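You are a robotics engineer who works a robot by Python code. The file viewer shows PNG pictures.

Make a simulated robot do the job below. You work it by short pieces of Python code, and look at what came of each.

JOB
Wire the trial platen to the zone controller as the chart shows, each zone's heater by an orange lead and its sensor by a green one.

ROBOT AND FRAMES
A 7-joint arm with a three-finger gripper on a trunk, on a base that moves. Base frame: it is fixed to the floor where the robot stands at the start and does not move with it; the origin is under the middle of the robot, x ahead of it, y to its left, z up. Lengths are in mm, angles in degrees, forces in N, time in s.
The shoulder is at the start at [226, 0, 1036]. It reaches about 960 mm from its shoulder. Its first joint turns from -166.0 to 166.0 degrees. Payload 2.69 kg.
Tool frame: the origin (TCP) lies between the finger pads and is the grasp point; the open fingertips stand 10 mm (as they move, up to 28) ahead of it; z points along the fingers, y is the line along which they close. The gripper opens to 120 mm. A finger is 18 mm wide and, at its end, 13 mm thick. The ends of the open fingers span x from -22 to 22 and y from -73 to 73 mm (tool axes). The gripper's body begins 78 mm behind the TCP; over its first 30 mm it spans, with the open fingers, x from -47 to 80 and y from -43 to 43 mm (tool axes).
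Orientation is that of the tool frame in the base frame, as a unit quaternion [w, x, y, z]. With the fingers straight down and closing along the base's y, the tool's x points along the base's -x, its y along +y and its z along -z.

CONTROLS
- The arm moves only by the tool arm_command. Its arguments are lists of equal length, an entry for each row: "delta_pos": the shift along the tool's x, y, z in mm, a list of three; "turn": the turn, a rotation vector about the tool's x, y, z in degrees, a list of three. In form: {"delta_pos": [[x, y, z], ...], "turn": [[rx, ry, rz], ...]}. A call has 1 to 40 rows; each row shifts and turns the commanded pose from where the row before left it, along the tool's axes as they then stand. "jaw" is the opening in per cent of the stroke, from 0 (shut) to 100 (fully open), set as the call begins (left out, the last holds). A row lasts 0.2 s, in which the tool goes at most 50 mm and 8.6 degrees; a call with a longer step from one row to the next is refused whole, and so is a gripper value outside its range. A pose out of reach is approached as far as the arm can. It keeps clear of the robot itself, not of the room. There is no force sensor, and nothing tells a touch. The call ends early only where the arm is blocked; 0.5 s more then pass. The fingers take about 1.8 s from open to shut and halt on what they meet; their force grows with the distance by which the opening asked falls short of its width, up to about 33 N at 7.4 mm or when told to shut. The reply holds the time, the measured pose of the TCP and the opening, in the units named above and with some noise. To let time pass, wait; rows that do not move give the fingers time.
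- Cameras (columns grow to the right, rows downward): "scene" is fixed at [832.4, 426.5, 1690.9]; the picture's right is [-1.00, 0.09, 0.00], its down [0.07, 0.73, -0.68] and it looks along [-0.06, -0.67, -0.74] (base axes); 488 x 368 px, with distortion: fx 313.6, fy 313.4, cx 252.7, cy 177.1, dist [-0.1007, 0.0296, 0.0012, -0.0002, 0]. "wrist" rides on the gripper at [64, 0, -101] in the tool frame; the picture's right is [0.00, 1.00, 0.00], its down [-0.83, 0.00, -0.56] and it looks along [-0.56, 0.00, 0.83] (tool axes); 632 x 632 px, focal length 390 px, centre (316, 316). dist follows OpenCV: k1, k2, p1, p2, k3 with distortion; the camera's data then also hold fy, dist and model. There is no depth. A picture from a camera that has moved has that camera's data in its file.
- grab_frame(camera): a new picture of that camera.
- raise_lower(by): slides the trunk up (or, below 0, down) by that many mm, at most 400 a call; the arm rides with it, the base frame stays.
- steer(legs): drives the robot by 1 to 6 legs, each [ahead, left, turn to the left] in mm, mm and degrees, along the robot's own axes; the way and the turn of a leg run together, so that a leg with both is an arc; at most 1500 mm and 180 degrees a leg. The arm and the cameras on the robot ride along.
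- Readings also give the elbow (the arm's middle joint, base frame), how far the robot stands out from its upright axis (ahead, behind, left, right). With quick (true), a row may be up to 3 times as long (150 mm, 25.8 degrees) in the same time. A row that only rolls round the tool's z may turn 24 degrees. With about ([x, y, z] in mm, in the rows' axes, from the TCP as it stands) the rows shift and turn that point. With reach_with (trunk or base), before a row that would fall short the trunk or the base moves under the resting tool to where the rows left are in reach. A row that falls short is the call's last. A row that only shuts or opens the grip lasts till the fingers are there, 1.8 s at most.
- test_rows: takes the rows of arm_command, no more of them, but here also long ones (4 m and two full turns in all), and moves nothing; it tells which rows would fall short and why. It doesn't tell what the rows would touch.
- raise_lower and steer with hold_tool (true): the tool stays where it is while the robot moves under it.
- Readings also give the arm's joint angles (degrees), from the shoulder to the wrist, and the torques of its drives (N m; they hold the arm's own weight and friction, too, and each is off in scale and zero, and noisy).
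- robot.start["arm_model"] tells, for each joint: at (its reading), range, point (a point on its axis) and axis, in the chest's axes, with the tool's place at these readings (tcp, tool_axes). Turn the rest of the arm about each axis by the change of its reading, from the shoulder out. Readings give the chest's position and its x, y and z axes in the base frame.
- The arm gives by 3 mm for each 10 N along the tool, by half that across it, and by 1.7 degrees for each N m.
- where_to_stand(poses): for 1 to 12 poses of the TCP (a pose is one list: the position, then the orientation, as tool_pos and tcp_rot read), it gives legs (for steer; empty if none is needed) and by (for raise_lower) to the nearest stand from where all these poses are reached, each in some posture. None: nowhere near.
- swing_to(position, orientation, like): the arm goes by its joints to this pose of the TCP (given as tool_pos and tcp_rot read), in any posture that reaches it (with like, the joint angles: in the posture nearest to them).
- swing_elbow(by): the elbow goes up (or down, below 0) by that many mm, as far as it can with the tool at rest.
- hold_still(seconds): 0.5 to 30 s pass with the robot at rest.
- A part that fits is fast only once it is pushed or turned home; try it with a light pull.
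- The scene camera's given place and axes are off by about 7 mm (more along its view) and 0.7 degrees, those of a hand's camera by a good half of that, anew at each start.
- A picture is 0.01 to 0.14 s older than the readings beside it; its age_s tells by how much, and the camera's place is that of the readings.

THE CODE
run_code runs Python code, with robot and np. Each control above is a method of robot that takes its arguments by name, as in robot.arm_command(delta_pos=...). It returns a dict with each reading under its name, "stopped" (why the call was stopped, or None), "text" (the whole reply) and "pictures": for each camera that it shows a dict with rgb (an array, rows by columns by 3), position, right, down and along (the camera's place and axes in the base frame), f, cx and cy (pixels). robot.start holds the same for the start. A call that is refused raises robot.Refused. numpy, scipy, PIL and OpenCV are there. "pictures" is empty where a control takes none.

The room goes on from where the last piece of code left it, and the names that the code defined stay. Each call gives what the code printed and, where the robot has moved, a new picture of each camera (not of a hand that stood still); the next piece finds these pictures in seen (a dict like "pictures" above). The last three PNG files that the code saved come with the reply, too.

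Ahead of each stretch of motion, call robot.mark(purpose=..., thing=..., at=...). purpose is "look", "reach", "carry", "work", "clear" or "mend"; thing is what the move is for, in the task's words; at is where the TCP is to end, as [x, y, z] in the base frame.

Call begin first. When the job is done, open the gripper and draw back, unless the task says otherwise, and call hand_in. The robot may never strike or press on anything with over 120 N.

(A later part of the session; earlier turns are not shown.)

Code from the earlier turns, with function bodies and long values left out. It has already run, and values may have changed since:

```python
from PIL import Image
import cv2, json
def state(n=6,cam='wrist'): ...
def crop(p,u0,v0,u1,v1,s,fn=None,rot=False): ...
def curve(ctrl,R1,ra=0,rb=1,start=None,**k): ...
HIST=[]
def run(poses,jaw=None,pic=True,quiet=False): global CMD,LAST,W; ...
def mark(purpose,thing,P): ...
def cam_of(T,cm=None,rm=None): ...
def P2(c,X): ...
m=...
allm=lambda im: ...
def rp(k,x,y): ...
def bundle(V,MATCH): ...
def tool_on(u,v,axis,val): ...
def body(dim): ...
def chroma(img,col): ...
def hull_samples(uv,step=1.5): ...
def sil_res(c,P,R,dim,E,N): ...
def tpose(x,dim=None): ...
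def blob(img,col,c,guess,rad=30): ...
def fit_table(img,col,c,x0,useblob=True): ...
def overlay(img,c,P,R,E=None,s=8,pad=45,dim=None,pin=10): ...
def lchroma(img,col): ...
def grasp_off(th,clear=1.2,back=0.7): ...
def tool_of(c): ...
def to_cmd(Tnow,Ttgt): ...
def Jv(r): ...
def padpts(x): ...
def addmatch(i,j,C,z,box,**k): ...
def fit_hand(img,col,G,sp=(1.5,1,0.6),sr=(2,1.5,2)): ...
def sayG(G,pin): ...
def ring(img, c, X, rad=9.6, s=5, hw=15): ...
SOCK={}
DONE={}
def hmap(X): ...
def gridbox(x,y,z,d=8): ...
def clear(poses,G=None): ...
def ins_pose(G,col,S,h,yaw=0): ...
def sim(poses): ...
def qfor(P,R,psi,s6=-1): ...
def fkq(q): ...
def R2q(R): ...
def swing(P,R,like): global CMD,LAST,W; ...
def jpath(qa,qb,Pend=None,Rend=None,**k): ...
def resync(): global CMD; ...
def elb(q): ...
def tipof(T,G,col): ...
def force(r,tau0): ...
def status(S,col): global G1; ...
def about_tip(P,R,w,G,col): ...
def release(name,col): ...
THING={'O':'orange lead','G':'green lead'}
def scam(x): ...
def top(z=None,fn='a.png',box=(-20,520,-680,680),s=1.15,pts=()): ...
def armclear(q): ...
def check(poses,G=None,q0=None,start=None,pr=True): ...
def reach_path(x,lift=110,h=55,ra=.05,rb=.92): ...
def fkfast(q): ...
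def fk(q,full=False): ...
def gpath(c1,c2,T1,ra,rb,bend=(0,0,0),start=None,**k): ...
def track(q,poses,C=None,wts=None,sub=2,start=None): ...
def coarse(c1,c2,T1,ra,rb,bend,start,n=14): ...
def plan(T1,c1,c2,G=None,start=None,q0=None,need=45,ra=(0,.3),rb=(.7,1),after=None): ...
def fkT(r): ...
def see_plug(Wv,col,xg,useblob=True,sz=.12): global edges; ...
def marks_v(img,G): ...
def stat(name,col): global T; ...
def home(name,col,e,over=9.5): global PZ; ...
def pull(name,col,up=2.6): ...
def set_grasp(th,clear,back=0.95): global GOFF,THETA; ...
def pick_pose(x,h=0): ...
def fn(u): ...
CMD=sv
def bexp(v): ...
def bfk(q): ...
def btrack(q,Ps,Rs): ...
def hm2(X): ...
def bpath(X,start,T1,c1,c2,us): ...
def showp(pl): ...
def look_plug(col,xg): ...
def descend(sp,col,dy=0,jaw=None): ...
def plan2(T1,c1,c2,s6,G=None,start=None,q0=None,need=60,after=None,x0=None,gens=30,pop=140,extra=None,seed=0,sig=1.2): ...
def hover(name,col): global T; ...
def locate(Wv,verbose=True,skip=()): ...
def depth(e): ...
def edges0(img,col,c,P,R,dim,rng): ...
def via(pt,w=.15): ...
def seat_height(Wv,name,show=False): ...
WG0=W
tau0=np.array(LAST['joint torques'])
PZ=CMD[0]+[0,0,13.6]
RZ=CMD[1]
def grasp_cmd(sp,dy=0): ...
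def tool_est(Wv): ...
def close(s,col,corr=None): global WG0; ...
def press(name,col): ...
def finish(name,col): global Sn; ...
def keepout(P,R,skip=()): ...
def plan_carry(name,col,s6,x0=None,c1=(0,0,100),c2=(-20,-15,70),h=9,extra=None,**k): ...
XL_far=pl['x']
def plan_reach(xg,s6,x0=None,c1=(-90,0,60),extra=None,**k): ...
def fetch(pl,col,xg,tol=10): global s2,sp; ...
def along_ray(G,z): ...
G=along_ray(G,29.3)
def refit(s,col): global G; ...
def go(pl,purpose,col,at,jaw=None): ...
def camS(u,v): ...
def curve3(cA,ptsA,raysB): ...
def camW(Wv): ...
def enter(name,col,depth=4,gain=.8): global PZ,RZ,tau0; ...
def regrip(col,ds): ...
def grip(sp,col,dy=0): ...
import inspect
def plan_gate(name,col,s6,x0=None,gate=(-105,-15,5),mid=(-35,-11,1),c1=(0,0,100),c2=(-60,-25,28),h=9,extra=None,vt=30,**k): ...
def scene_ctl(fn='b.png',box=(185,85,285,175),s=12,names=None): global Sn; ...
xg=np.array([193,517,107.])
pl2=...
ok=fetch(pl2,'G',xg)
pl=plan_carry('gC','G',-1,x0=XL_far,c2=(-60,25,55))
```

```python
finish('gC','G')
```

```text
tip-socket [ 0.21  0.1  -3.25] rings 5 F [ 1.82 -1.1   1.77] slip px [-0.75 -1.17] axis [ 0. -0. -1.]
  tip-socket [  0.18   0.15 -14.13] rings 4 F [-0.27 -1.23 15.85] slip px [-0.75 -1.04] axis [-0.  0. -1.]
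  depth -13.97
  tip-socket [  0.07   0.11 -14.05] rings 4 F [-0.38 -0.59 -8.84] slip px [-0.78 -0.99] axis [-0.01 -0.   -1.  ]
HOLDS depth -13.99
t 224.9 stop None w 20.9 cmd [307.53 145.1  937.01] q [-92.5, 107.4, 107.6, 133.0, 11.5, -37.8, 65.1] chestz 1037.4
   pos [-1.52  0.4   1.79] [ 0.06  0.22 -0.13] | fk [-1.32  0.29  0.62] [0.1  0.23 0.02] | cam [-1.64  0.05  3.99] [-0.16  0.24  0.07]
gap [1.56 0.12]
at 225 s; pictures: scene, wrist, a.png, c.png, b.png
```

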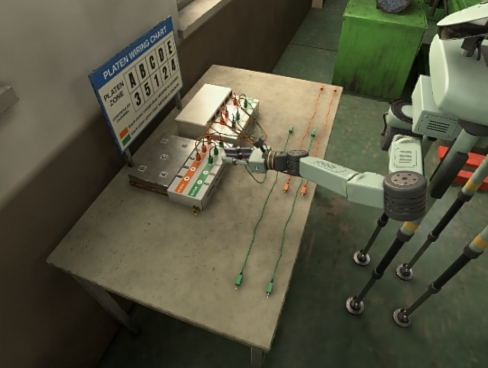

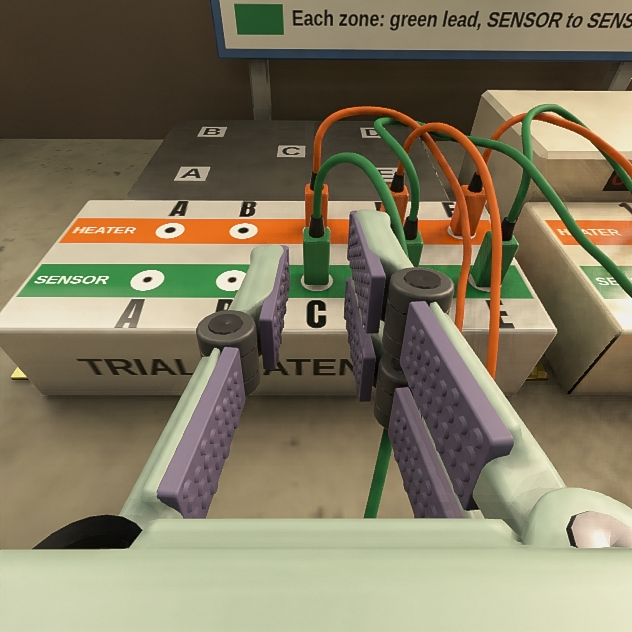

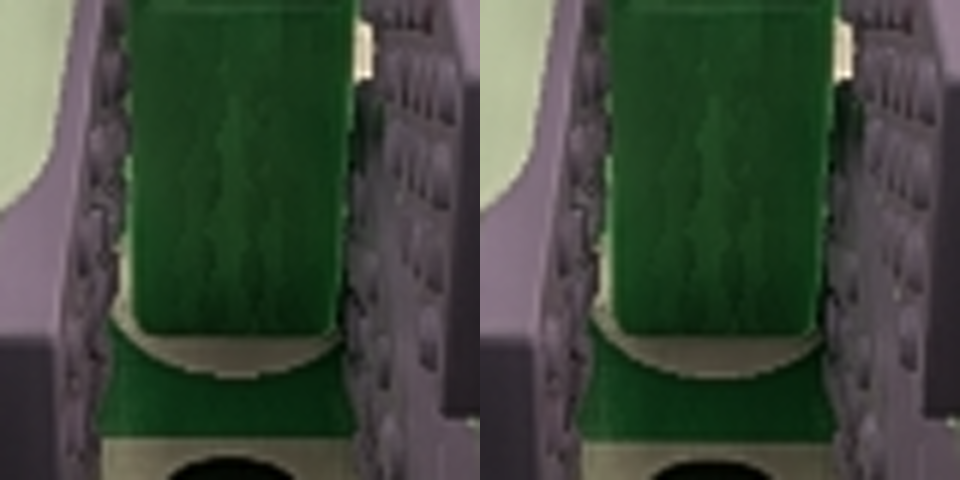

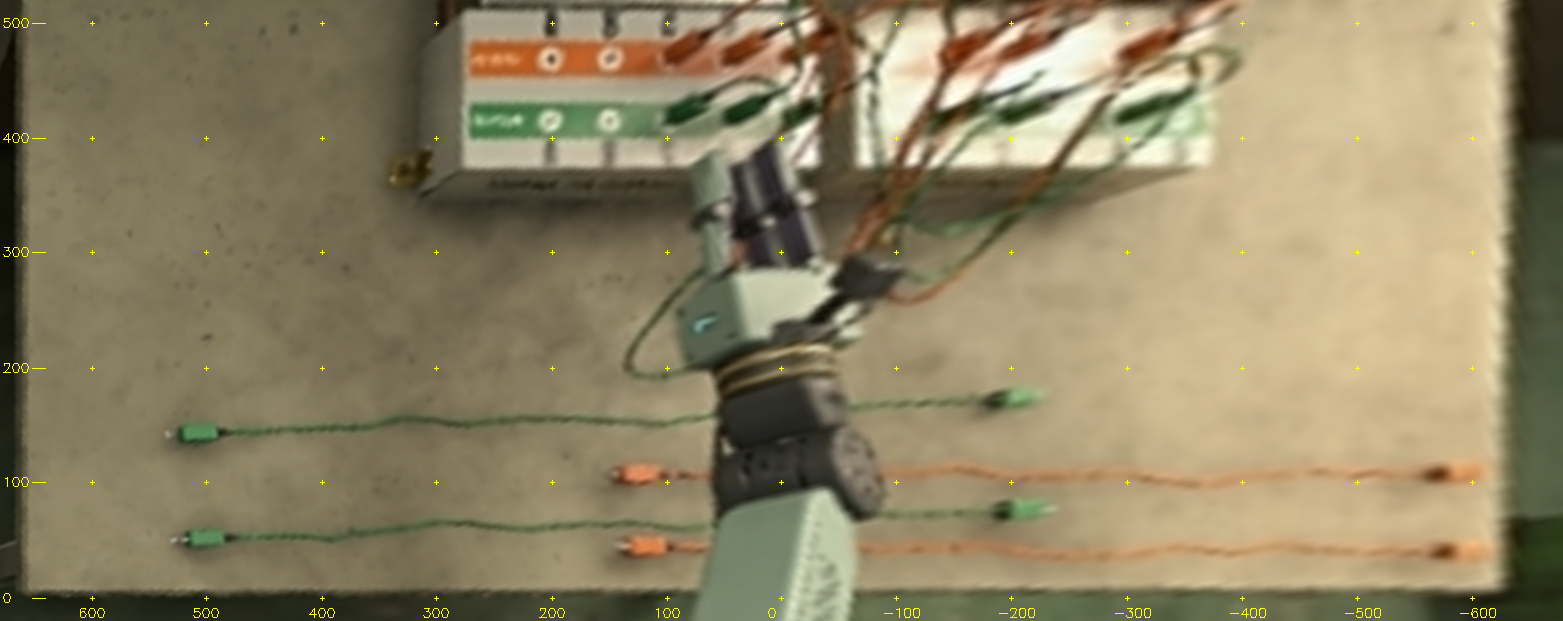

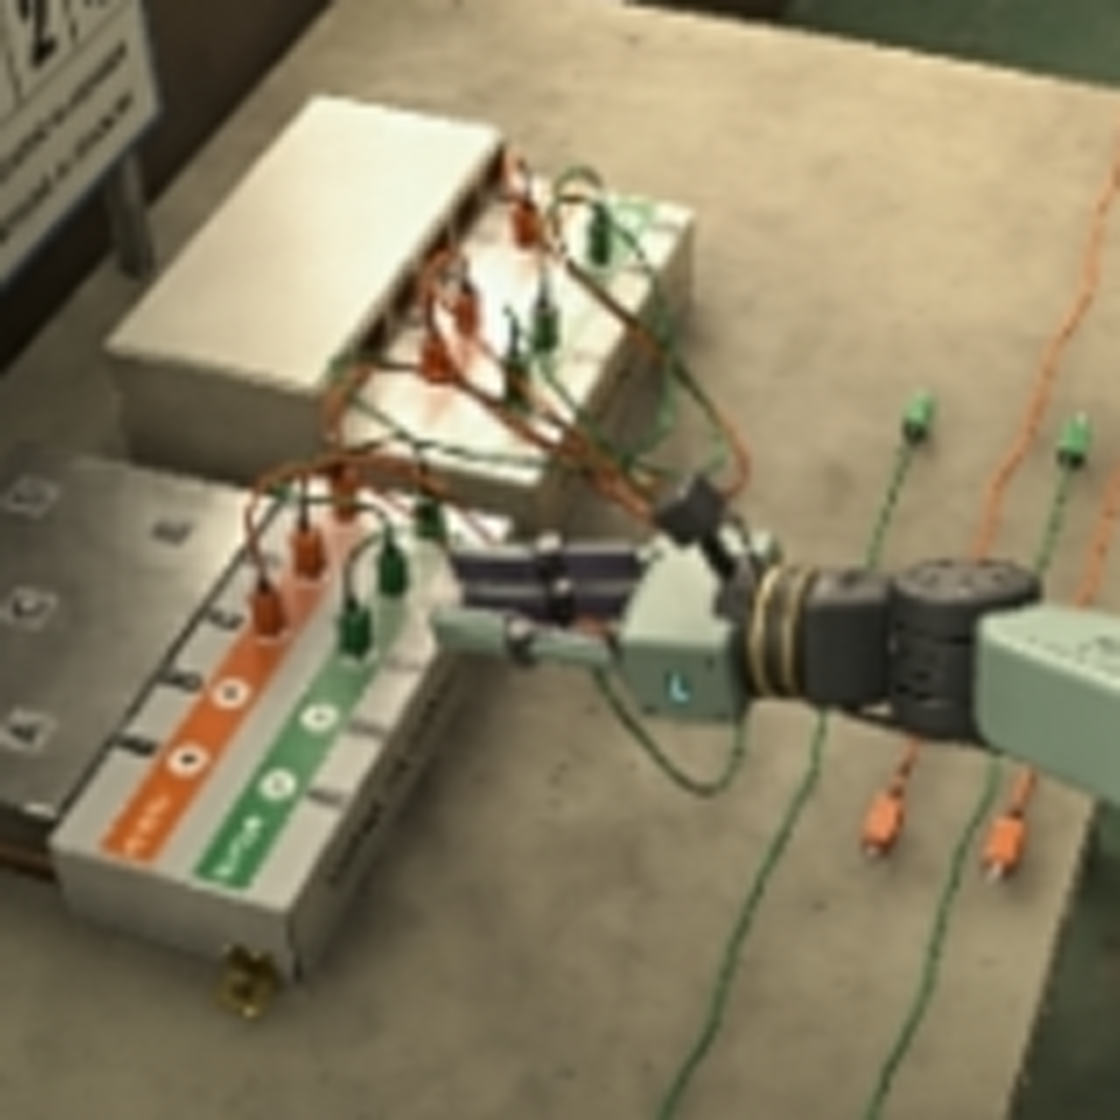

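```python
Wc=state(8);Wc.pop('rs');Wc['r']=W['r'];Wc['cmd']=W['cmd']
ims=[]
def findW(a,l): return [h[2] for h in HIST if h[2] is not None and abs(h[1][0][0]-a)<4 and abs(h[1][0][1]-l)<4 and h[1][0][2]>930][-1]
for n,Wv in [('gC',Wc),('g1',findW(307,-78)),('gD',findW(307,98)),('gE',findW(307,50)),('g2',findW(307,-126))]:
    o=seat_height(Wv,n);print(n,np.round(o[:2],2));ims.append(o[2])
Image.fromarray(np.hstack(ims)).save('a.png')
```

```text
gC [1.59 0.19]
g1 [ 0.34 -0.42]
gD [ 0.6 -0.1]
gE [-0.04 -0.13]
g2 [ 0.24 -0.21]
at 225 s; pictures: a.png
```

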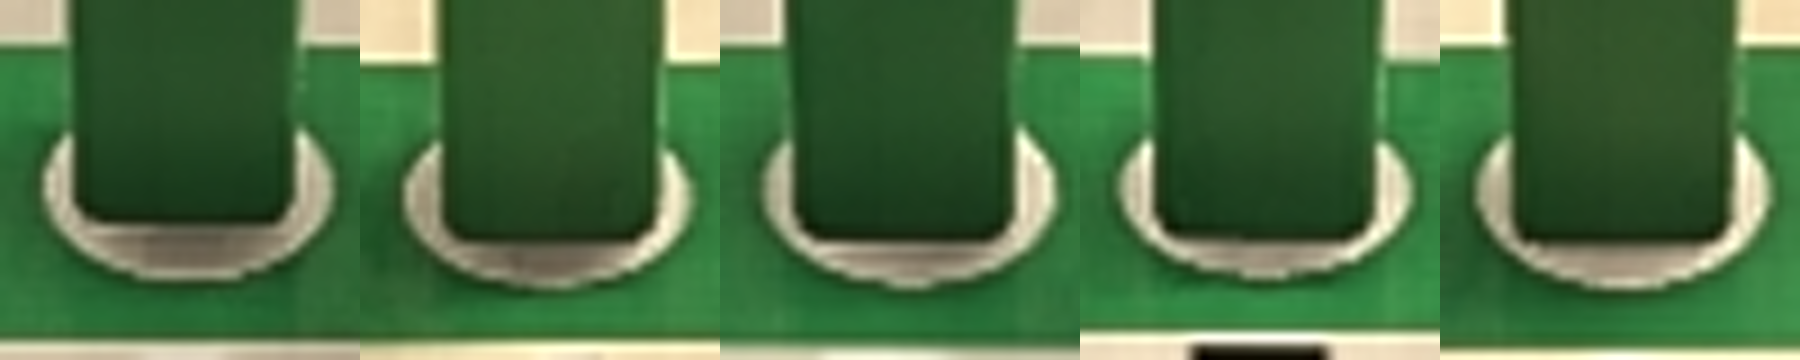

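```python
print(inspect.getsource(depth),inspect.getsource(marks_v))
ims=[];ims2=[]
for i,h in enumerate(HIST):
    if h[2] is None or h[1][0][2]<930 or h[0]['gripper_width']<18 or h[1][1][2,2]<-.4: continue
    for n in DONE:
        S=SOCK[n]
        if abs(h[1][0][0]-(S[0]-81))<5 and abs(h[1][0][1]-S[1])<4:
            o=seat_height(h[2],n);print(i,n,np.round(o[:2],2),'diff %.2f'%(o[0]-o[1]));im=o[2].copy();cv2.putText(im,'%s %d'%(n,i),(5,25),0,.9,(255,255,255),2);(ims if n[0]=='g' else ims2).append(im)
m=max(len(ims),len(ims2));pad=lambda L:np.hstack(L+[np.zeros_like(L[0])]*(m-len(L)))
Image.fromarray(cv2.resize(np.vstack([pad(ims),pad(ims2)]),None,fx=.7,fy=.7)).save('a.png')
```

```text
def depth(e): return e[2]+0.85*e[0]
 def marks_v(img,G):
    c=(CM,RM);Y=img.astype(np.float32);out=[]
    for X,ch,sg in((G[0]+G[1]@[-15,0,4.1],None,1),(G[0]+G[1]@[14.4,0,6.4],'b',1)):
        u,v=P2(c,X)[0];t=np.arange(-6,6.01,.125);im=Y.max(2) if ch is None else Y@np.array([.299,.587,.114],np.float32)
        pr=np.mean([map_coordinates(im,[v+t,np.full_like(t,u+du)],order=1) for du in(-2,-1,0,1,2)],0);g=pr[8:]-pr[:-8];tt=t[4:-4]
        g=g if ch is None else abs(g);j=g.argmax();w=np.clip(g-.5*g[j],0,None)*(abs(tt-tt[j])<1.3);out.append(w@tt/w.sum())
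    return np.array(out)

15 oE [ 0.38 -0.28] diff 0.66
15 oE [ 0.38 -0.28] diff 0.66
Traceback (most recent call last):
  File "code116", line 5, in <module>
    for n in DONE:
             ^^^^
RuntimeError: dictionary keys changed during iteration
at 225 s; pictures: none, as the robot has not moved
```

```python
ims=[];ims2=[];print(DONE)
for i,h in enumerate(HIST):
    if h[2] is None or h[1][0][2]<930 or h[0]['gripper_width']<18 or h[1][1][2,2]<-.4: continue
    for n in list(DONE):
        S=SOCK[n]
        if abs(h[1][0][0]-(S[0]-81))<5 and abs(h[1][0][1]-S[1])<4:
            o=seat_height(h[2],n);print(i,n,np.round(o[:2],2),'diff %.2f'%(o[0]-o[1]));im=o[2].copy();cv2.putText(im,'%s %d'%(n,i),(5,25),0,.9,(255,255,255),2);(ims if n[0]=='g' else ims2).append(im)
m=max(len(ims),len(ims2));pad=lambda L:np.hstack(L+[np.zeros_like(L[0])]*(m-len(L)))
Image.fromarray(cv2.resize(np.vstack([pad(ims),pad(ims2)]),None,fx=.7,fy=.7)).save('a.png')
k=len(HIST);print([(i,HIST[i][0]['gripper_width'],HIST[i][1][0].round(1).tolist()) for i in range(k-8,k)])
Image.fromarray(np.hstack([crop(Wv,278,225,358,345,6) for Wv in [WG0]+[HIST[i][2] for i in range(k-6,k-2)]])).save('b.png')
```

```text
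{'o4': 'O', 'g4': 'G', 'o2': 'O', 'oD': 'O', 'oC': 'O', 'o1': 'O', 'gC': 'G', 'g1': 'G', 'gD': 'G', 'gE': 'G', 'g2': 'G', 'oE': 'O'}
15 oE [ 0.38 -0.28] diff 0.66
25 o4 [0.12 0.05] diff 0.07
35 gE [-0.04 -0.13] diff 0.09
44 g4 [0.78 0.11] diff 0.67
51 g4 [0.29 0.11] diff 0.18
60 o2 [1.23 1.16] diff 0.07
69 oD [0.07 0.02] diff 0.05
79 g2 [ 0.24 -0.21] diff 0.45
89 gD [ 0.6 -0.1] diff 0.70
101 oC [0.28 0.26] diff 0.02
111 o1 [0.25 0.01] diff 0.24
121 g1 [ 0.34 -0.42] diff 0.77
131 gC [1.56 0.12] diff 1.44
[(124, 21.3, [198.9, 504.5, 850.9]), (125, 14.1, [198.9, 504.5, 850.9]), (126, 14.1, [361.3, 145.1, 930.3]), (127, 14.1, [362.5, 145.1, 916.0]), (128, 14.1, [363.5, 145.1, 897.2]), (129, 14.1, [362.5, 145.1, 909.0]), (130, 20.9, [362.5, 145.1, 907.5]), (131, 20.9, [307.5, 145.1, 937.0])]
at 225 s; pictures: a.png
```

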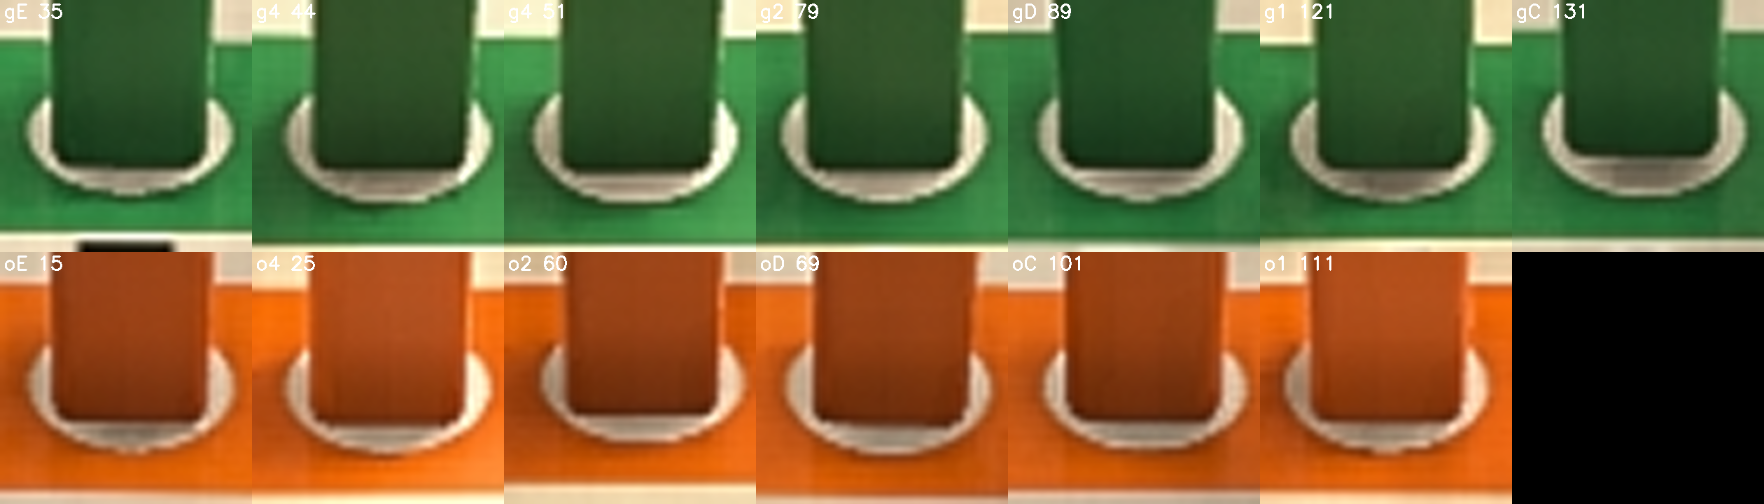

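```python
sv=dict(DONE);order=['oE','o4','gE','g4','o2','oD','g2','gD','oC','o1','g1','gC']
for i,h in enumerate(HIST):
    if h[2] is None or h[1][0][2]>903 or h[1][1][2,2]<-.4: continue
    for n in order:
        S=SOCK[n]
        if abs(h[1][0][0]-(S[0]-25))<5 and abs(h[1][0][1]-S[1])<4:
            DONE.clear();DONE.update({k:sv[k] for k in order[:order.index(n)+1]})
            T_,ob=locate(h[2],False);c_=T_[0]+T_[1]@[-22,0,28.3]
            try: Fo=force(h[0],np.array(HIST[i-2][0]['joint torques']))
            except Exception as ex: Fo=None
            print(i,n,len(ob),'corner',(c_-S).round(2),'pitch %.1f'%np.degrees(np.arcsin(T_[1][2,2])),'cmd-T',(h[1][0]-T_[0]).round(1),'F',Fo)
DONE.clear();DONE.update(sv)
Image.fromarray(np.hstack([crop(Wv,283,225,353,345,6) for Wv in [WG0]+[HIST[i][2] for i in (126,127,128,129)]])).save('b.png')
```

```text
11 oE 5 corner [-4.83  0.01  0.63] pitch -12.0 cmd-T [ 1.9 -0.7 -6.8] F [ 4.33 -0.52 11.14]
12 oE 5 corner [-4.78  0.04  0.82] pitch -11.7 cmd-T [ 2.  -0.7 -9.3] F [-0.03  0.2   7.73]
22 o4 5 corner [-3.14  0.    0.94] pitch -11.3 cmd-T [ 1.3 -2.  -8.8] F [-0.16  3.33 14.06]
32 gE 6 corner [-2.19 -0.05  0.33] pitch -6.3 cmd-T [ 2.2 -1.2 -8.5] F [ 0.96  1.34 15.86]
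41 g4 6 corner [-4.52 -0.09  0.2 ] pitch -11.9 cmd-T [ 2.9 -1.3 -8.9] F [-1.89  4.58 17.23]
48 g4 6 corner [-3.79 -0.43  1.48] pitch -11.6 cmd-T [ 2.7 -0.8 -8.2] F [-0.75  0.55 12.89]
57 o2 3 corner [-3.74 -0.19  0.61] pitch -8.7 cmd-T [ 1.4 -0.8 -7.3] F [ 2.14  0.71 16.63]
66 oD 5 corner [-4.64 -0.09  2.59] pitch -12.1 cmd-T [ 2.9 -1.9 -9.9] F [-2.86  1.92 16.79]
76 g2 3 corner [-3.38 -0.21  0.65] pitch -12.4 cmd-T [ 2.  -0.8 -9.1] F [ 0.49 -0.07 17.55]
86 gD 5 corner [-4.19  0.15  0.77] pitch -12.0 cmd-T [ 4.2 -0.5 -8.2] F [-1.29 -2.05 14.37]
98 oC 5 corner [-2.17  0.05  1.63] pitch -8.3 cmd-T [ 2.5 -1.1 -9.6] F [-0.71 -0.36 14.9 ]
108 o1 1 corner [-3.23 -0.24  1.95] pitch -12.3 cmd-T [ 2.7 -0.3 -9. ] F [ 1.59 -1.12 14.12]
118 g1 2 corner [-3.85  0.39  1.22] pitch -8.8 cmd-T [ 2.4 -1.  -8.9] F [ 3.15 -1.34 15.48]
128 gC 4 corner [-4.02  0.01  0.88] pitch -11.8 cmd-T [ 3.  -1.  -9.7] F [-0.27 -1.23 15.85]
at 225 s; pictures: none, as the robot has not moved
```

```python
scene_ctl('b.png',(200,130,270,190),18)
cA=camW(Wc);ptsS=[(352,590),(360,560),(378,540),(400,530),(430,535),(455,560),(520,610),(600,680),(700,790)]
rB=[camS(160+u/7-.5,70+v/7-.5) for u,v in ptsS]
print(curve3(cA,[(318,190),(330,165),(350,157),(375,168),(392,200),(397,220),(385,430),(371,515)],rB).round(1))
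crop(Wc,270,120,470,530,2.6,'a.png');print(PZ,CMD[0],LAST['joint torques'],tau0)
```

```text
[[329.5 146.7  86.1   0. ]
 [338.4 142.9  89.9   0. ]
 [361.  134.6  82.6   0.1]
 [366.1 124.8  74.8   1.6]
 [379.8 112.1  54.8   0. ]
 [352.3 115.   61.5   0. ]
 [285.9 122.1  16.7   0. ]
 [261.8 128.4   4.9   0.5]]
[362.53 145.1  920.01] [307.53 145.1  937.01] [0.03, 11.38, -9.96, -1.18, 0.99, -0.6, -0.1] [ -0.58  12.61 -11.27  -1.1    1.03  -0.54  -0.06]
at 225 s; pictures: b.png, a.png
```

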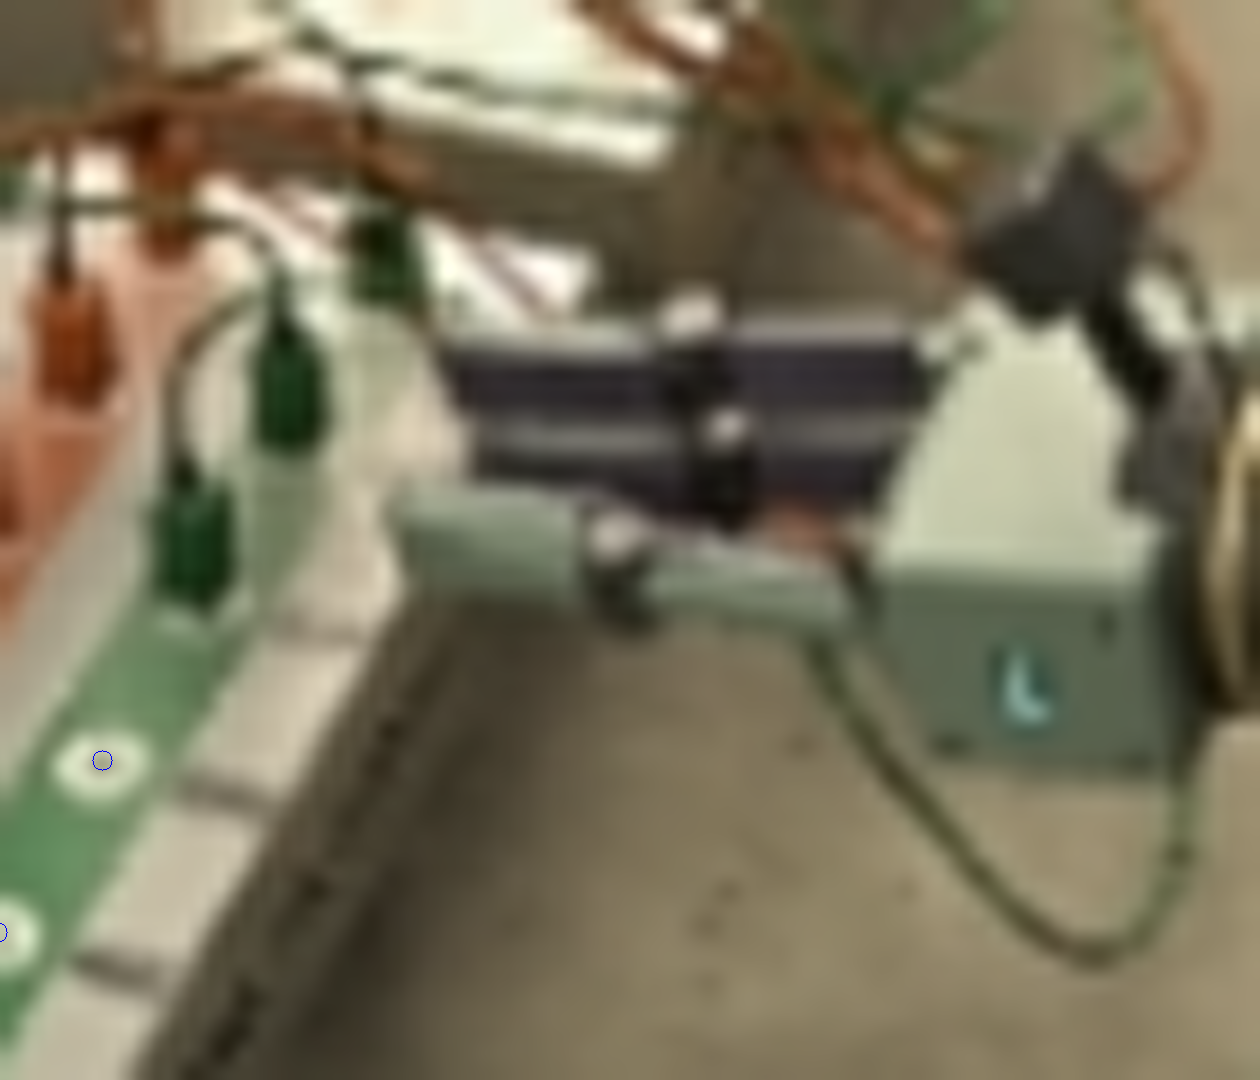

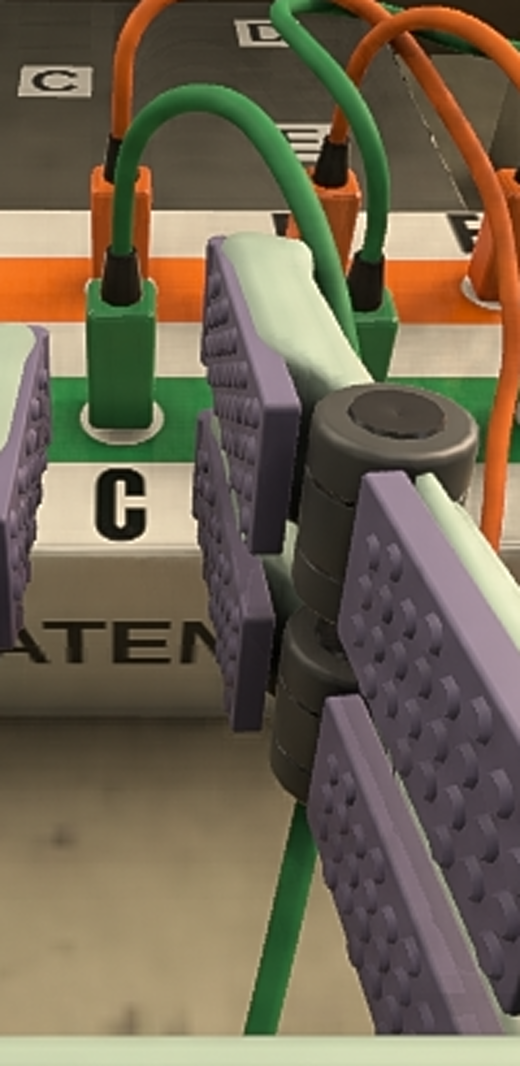

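```python
Pg=PZ+[0,0,-14+2.6];mark('mend',THING['G'],Pg)
run(curve([Pg+[-32,0,2],Pg],RZ,vmax=28,ramp=1.5))
T,ob=locate(W);print('corner',T[0]+T[1]@[-22,0,28.3]-SOCK['gC'],'gap',np.round(seat_height(W,'gC')[:2],2))
crop(W,258,215,378,365,6,'a.png');
```

```text
t 226.6 stop None w 20.9 cmd [362.53 145.1  908.61] q [-83.5, 102.6, 110.4, 123.1, 12.5, -37.6, 65.9] chestz 1037.4
   pos [ 0.16 -0.03  1.59] [ 0.06  0.22 -0.13] | fk [-0.3   0.13  1.67] [0.02 0.09 0.03] | cam [-1.19  0.01  2.27] [-0.16  0.17  0.07]
  locate [-0.71  0.35 -0.58 -0.01  0.01 -0.  ] [('oA', 89), ('oB', 86), ('gA', 89), ('gB', 64)] maxres 0.11
corner [-4.78 -0.    2.84] gap [ 1.34 -0.06]
at 227 s; pictures: scene, wrist, a.png
```

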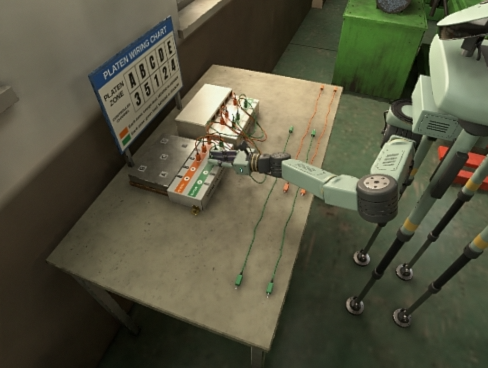

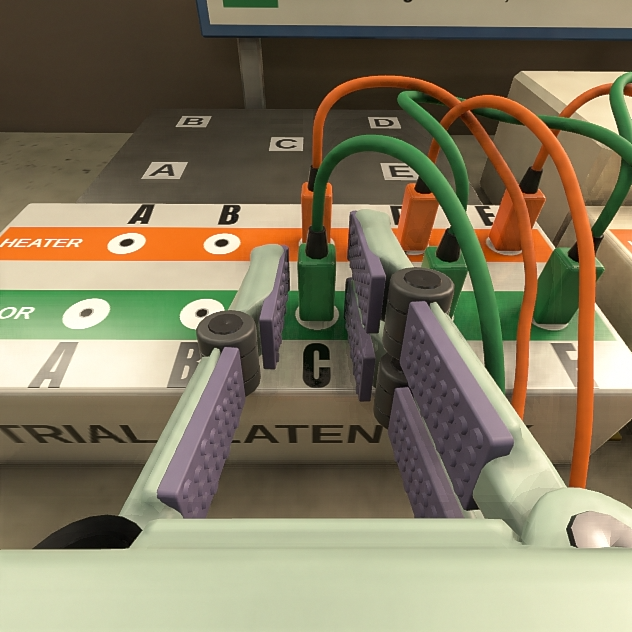

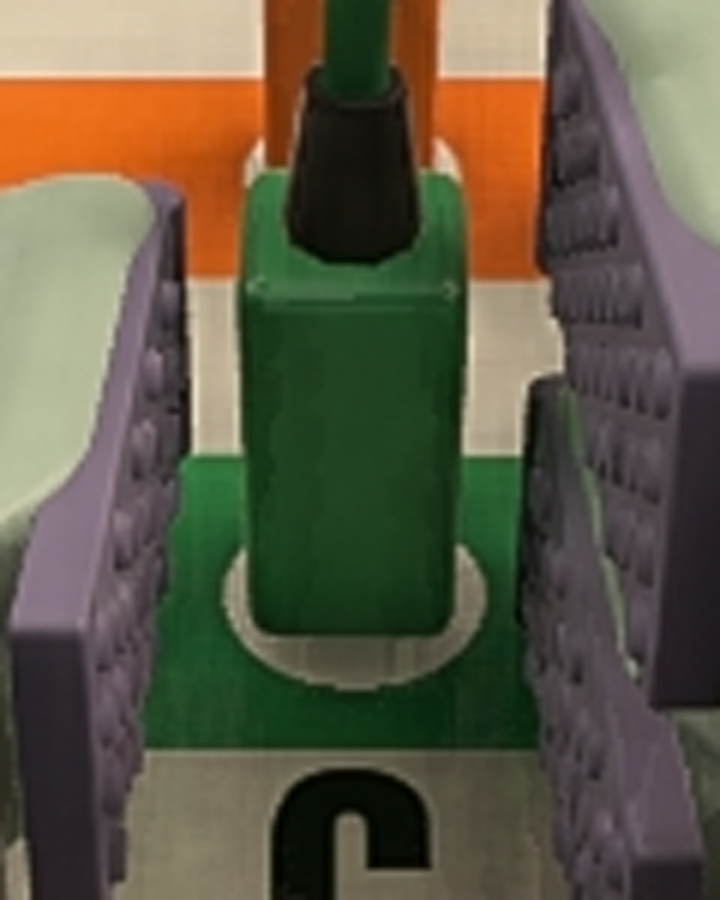

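```python
Pg=Pg+[2.5,0,.8];mark('mend',THING['G'],Pg-[0,0,1.5])
run([(Pg,RZ)],quiet=True,pic=False);run([(Pg,RZ)],jaw=0,quiet=True);tau0=np.array(LAST['joint torques']);WG0=W
def gapstat(n):
    T_,ob=locate(W,False);o=seat_height(W,n);print('corner',T_[0]+T_[1]@[-22,0,28.3]-SOCK[n],'gap',np.round(o[:2],2),'diff %.2f'%(o[0]-o[1]),'F',force(LAST,tau0),'w',LAST['gripper_width']);return crop(W,283,225,353,355,6)
i0=gapstat('gC')
run([about_tip(Pg+[0,0,-12*u],RZ,[0,1.5*u,0],G,'G') for u in (.33,.66,1)],quiet=True);i1=gapstat('gC')
Image.fromarray(np.hstack([i0,i1])).save('a.png')
```

```text
corner [-1.47 -0.2   3.88] gap [1.33 0.02] diff 1.31 F [-0. -0. -0.] w 14.0
corner [-1.34 -0.13  2.27] gap [0.17 0.21] diff -0.04 F [-3.85 -0.22 17.97] w 14.0
at 229 s; pictures: scene, wrist, a.png
```

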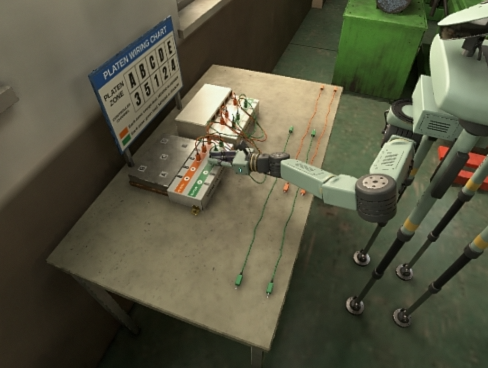

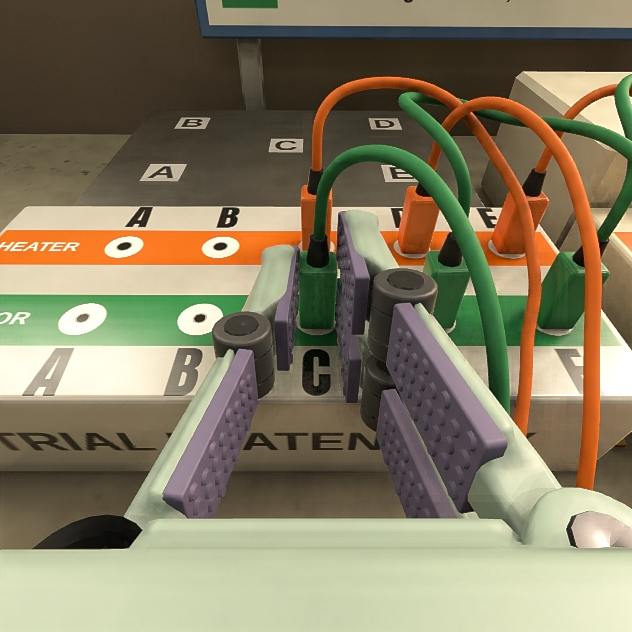

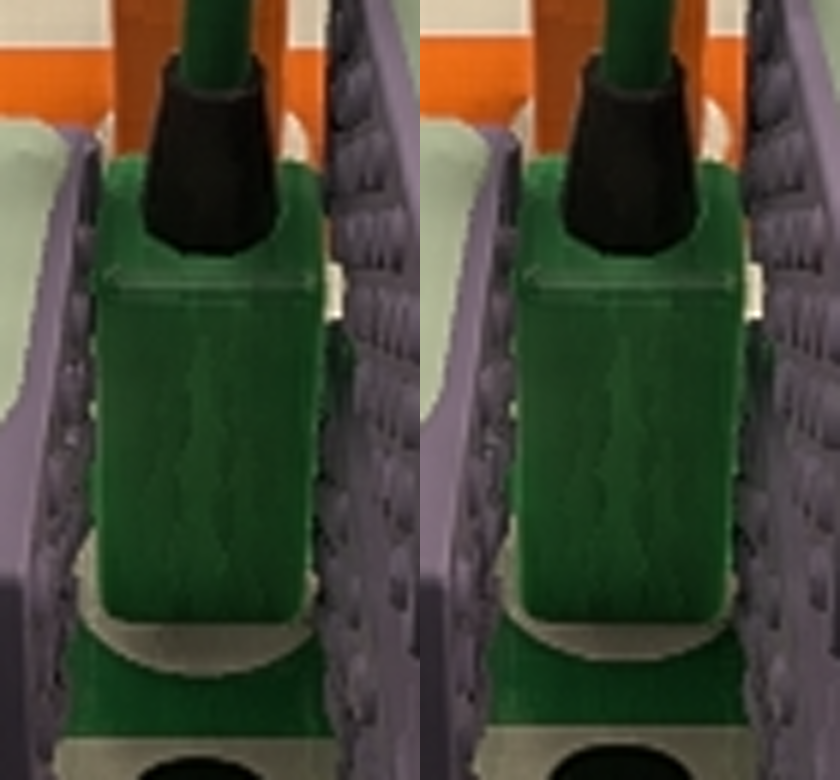

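```python
mark('work',THING['G'],Pg+[0,0,1.3]);P_=Pg+[0,0,1.3]
run([((CMD[0]+P_)/2,RZ),(P_,RZ)],quiet=True);i2=gapstat('gC')
o=seat_height(W,'gC')
if o[0]-o[1]<.45:
    release('gC','G');o=seat_height(W,'gC');print('after',np.round(o[:2],2));Image.fromarray(o[2]).save('a.png')
sv=dict(DONE);DONE.clear();DONE['oE']='O'
for i in (9,10,11,12,13):
    h=HIST[i];T_,ob=locate(h[2],False);o=seat_height(h[2],'oE');print(i,h[1][0].round(1),(T_[0]+T_[1]@[-22,0,28.3]-SOCK['oE']).round(2),np.round(o[:2],2),force(h[0],np.array(HIST[9][0]['joint torques'])))
DONE.update(sv)
```

```text
corner [-1.58 -0.15  2.55] gap [0.19 0.22] diff -0.03 F [ 2.46  0.22 -4.96] w 14.0
t 231.5 stop None w 21.3 cmd [310.03 145.1  938.71] q [-92.2, 107.3, 107.3, 132.7, 10.9, -37.8, 65.3] chestz 1037.4
   pos [-1.56  0.31  0.79] [-0.15  0.17  0.13] | fk [-1.31 -0.09  0.45] [-0.13  0.2   0.11] | cam [-2.7  -0.12  2.32] [-0.42  0.2   0.08]
after [0.31 0.4 ]
9 [411.8  49.8 918.5] [-4.13 -0.22 11.94] [1.3  0.43] [-0. -0. -0.]
10 [411.2  49.8 906.5] [-4.86  0.07  5.57] [0.64 0.19] [ 1.76 -0.21  9.21]
11 [411.8  49.8 900. ] [-4.83  0.01  0.63] [0.08 0.06] [ 4.33 -0.52 11.14]
12 [411.8  49.8 897.5] [-4.78  0.04  0.82] [0.32 0.29] [ 1.7  -0.02 16.95]
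13 [411.2  49.8 909.6] [-4.9  -0.    0.87] [0.25 0.24] [ 0.58 -0.07 -3.1 ]
at 232 s; pictures: scene, wrist, a.png
```

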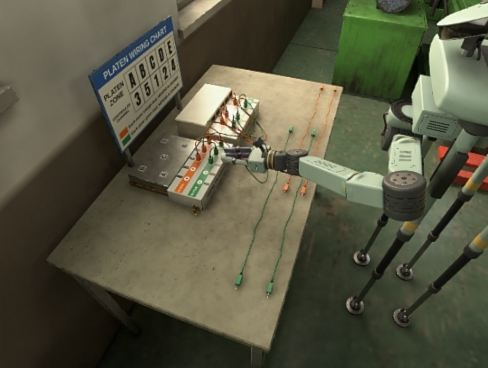

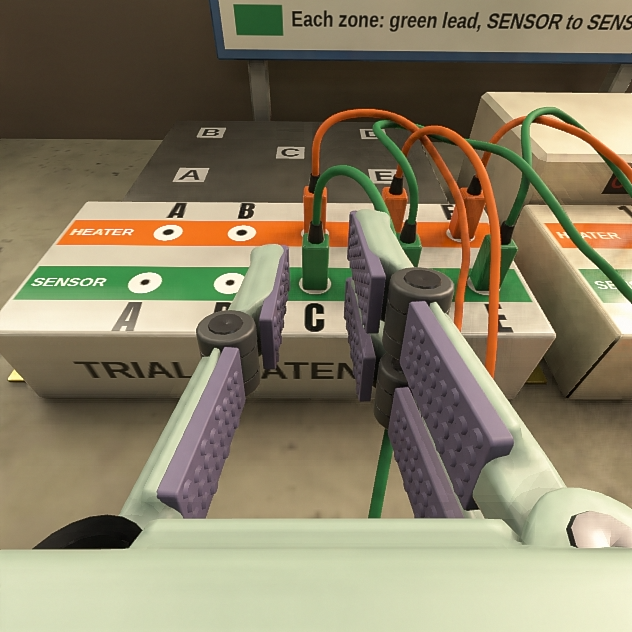

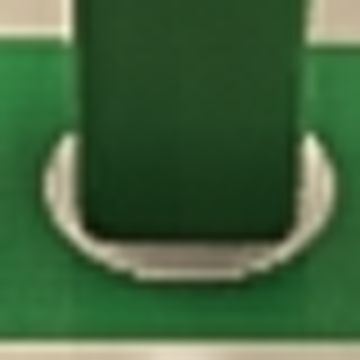

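```python
sv=dict(DONE);res={}
for i,h in enumerate(HIST):
    if h[2] is None or h[1][1][2,2]<-.4: continue
    for n in order:
        S=SOCK[n]
        if abs(h[1][0][0]-(S[0]-25))<5 and abs(h[1][0][1]-S[1])<4 and h[1][0][2]<903:
            DONE.clear();DONE.update({k:sv[k] for k in order[:order.index(n)+1]})
            out=[]
            for j in (i,i+1):
                o=seat_height(HIST[j][2],n);out.append(round(o[0]-o[1],2))
            print(i,n,out)
DONE.clear();DONE.update(sv)
```

```text
11 oE [np.float64(0.02), np.float64(0.03)]
12 oE [np.float64(0.03), np.float64(0.01)]
22 o4 [np.float64(0.08), np.float64(0.36)]
32 gE [np.float64(0.38), np.float64(0.17)]
41 g4 [np.float64(0.6), np.float64(0.61)]
48 g4 [np.float64(0.3), np.float64(0.27)]
57 o2 [np.float64(-0.08), np.float64(-0.0)]
66 oD [np.float64(0.31), np.float64(0.45)]
76 g2 [np.float64(0.54), np.float64(0.54)]
86 gD [np.float64(0.56), np.float64(0.56)]
98 oC [np.float64(0.55), np.float64(0.46)]
108 o1 [np.float64(0.43), np.float64(0.35)]
118 g1 [np.float64(-0.1), np.float64(0.42)]
128 gC [np.float64(0.51), np.float64(0.47)]
135 gC [np.float64(-0.04), np.float64(-0.03)]
at 232 s; pictures: none, as the robot has not moved
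```

```python
REL={'oE':15,'o4':25,'gE':35,'g4':51,'o2':60,'oD':69,'g2':79,'gD':89,'oC':101,'o1':111,'g1':121,'gC':138}
def gap_views(n,i0,maxn=10):
    sv=dict(DONE);out=[]
    for i in range(i0,len(HIST)):
        h=HIST[i]
        if h[2] is None or h[1][1][2,2]<-.4: continue
        DONE.clear();DONE.update({k:sv[k] for k in sv if REL.get(k,0)<=i+4});c=cam_of(tool_est(h[2]));u,v=P2(c,SOCK[n])[0]
        if 25<u<607 and 25<v<500:
            try:
                o=seat_height(h[2],n);im=cv2.resize(o[2],(180,180));cv2.putText(im,'%s %d %.2f'%(n,i,o[0]-o[1]),(3,18),0,.6,(255,255,255),2);out.append(im)
            except Exception as ex: pass
    DONE.clear();DONE.update(sv);return out
print(len(HIST));rowsI=[]
for n in ['oE','g2','gD','g1']:
    o=gap_views(n,REL[n]);print(n,len(o));o=o[:20]
    for k in range(0,len(o),10): r_=o[k:k+10];rowsI.append(np.hstack(r_+[np.zeros((180,180,3),np.uint8)]*(10-len(r_))))
Image.fromarray(np.vstack(rowsI)).save('a.png')
```

```text
139
code66:7: RuntimeWarning: invalid value encountered in scalar divide
  g=g if len(out)==0 else -g;j=g.argmax();w=np.clip(g-.5*g[j],0,None)*(abs(tt-tt[j])<1.3);out.append(w@tt/w.sum())
oE 39
g2 11
gD 16
g1 1
at 232 s; pictures: a.png
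```

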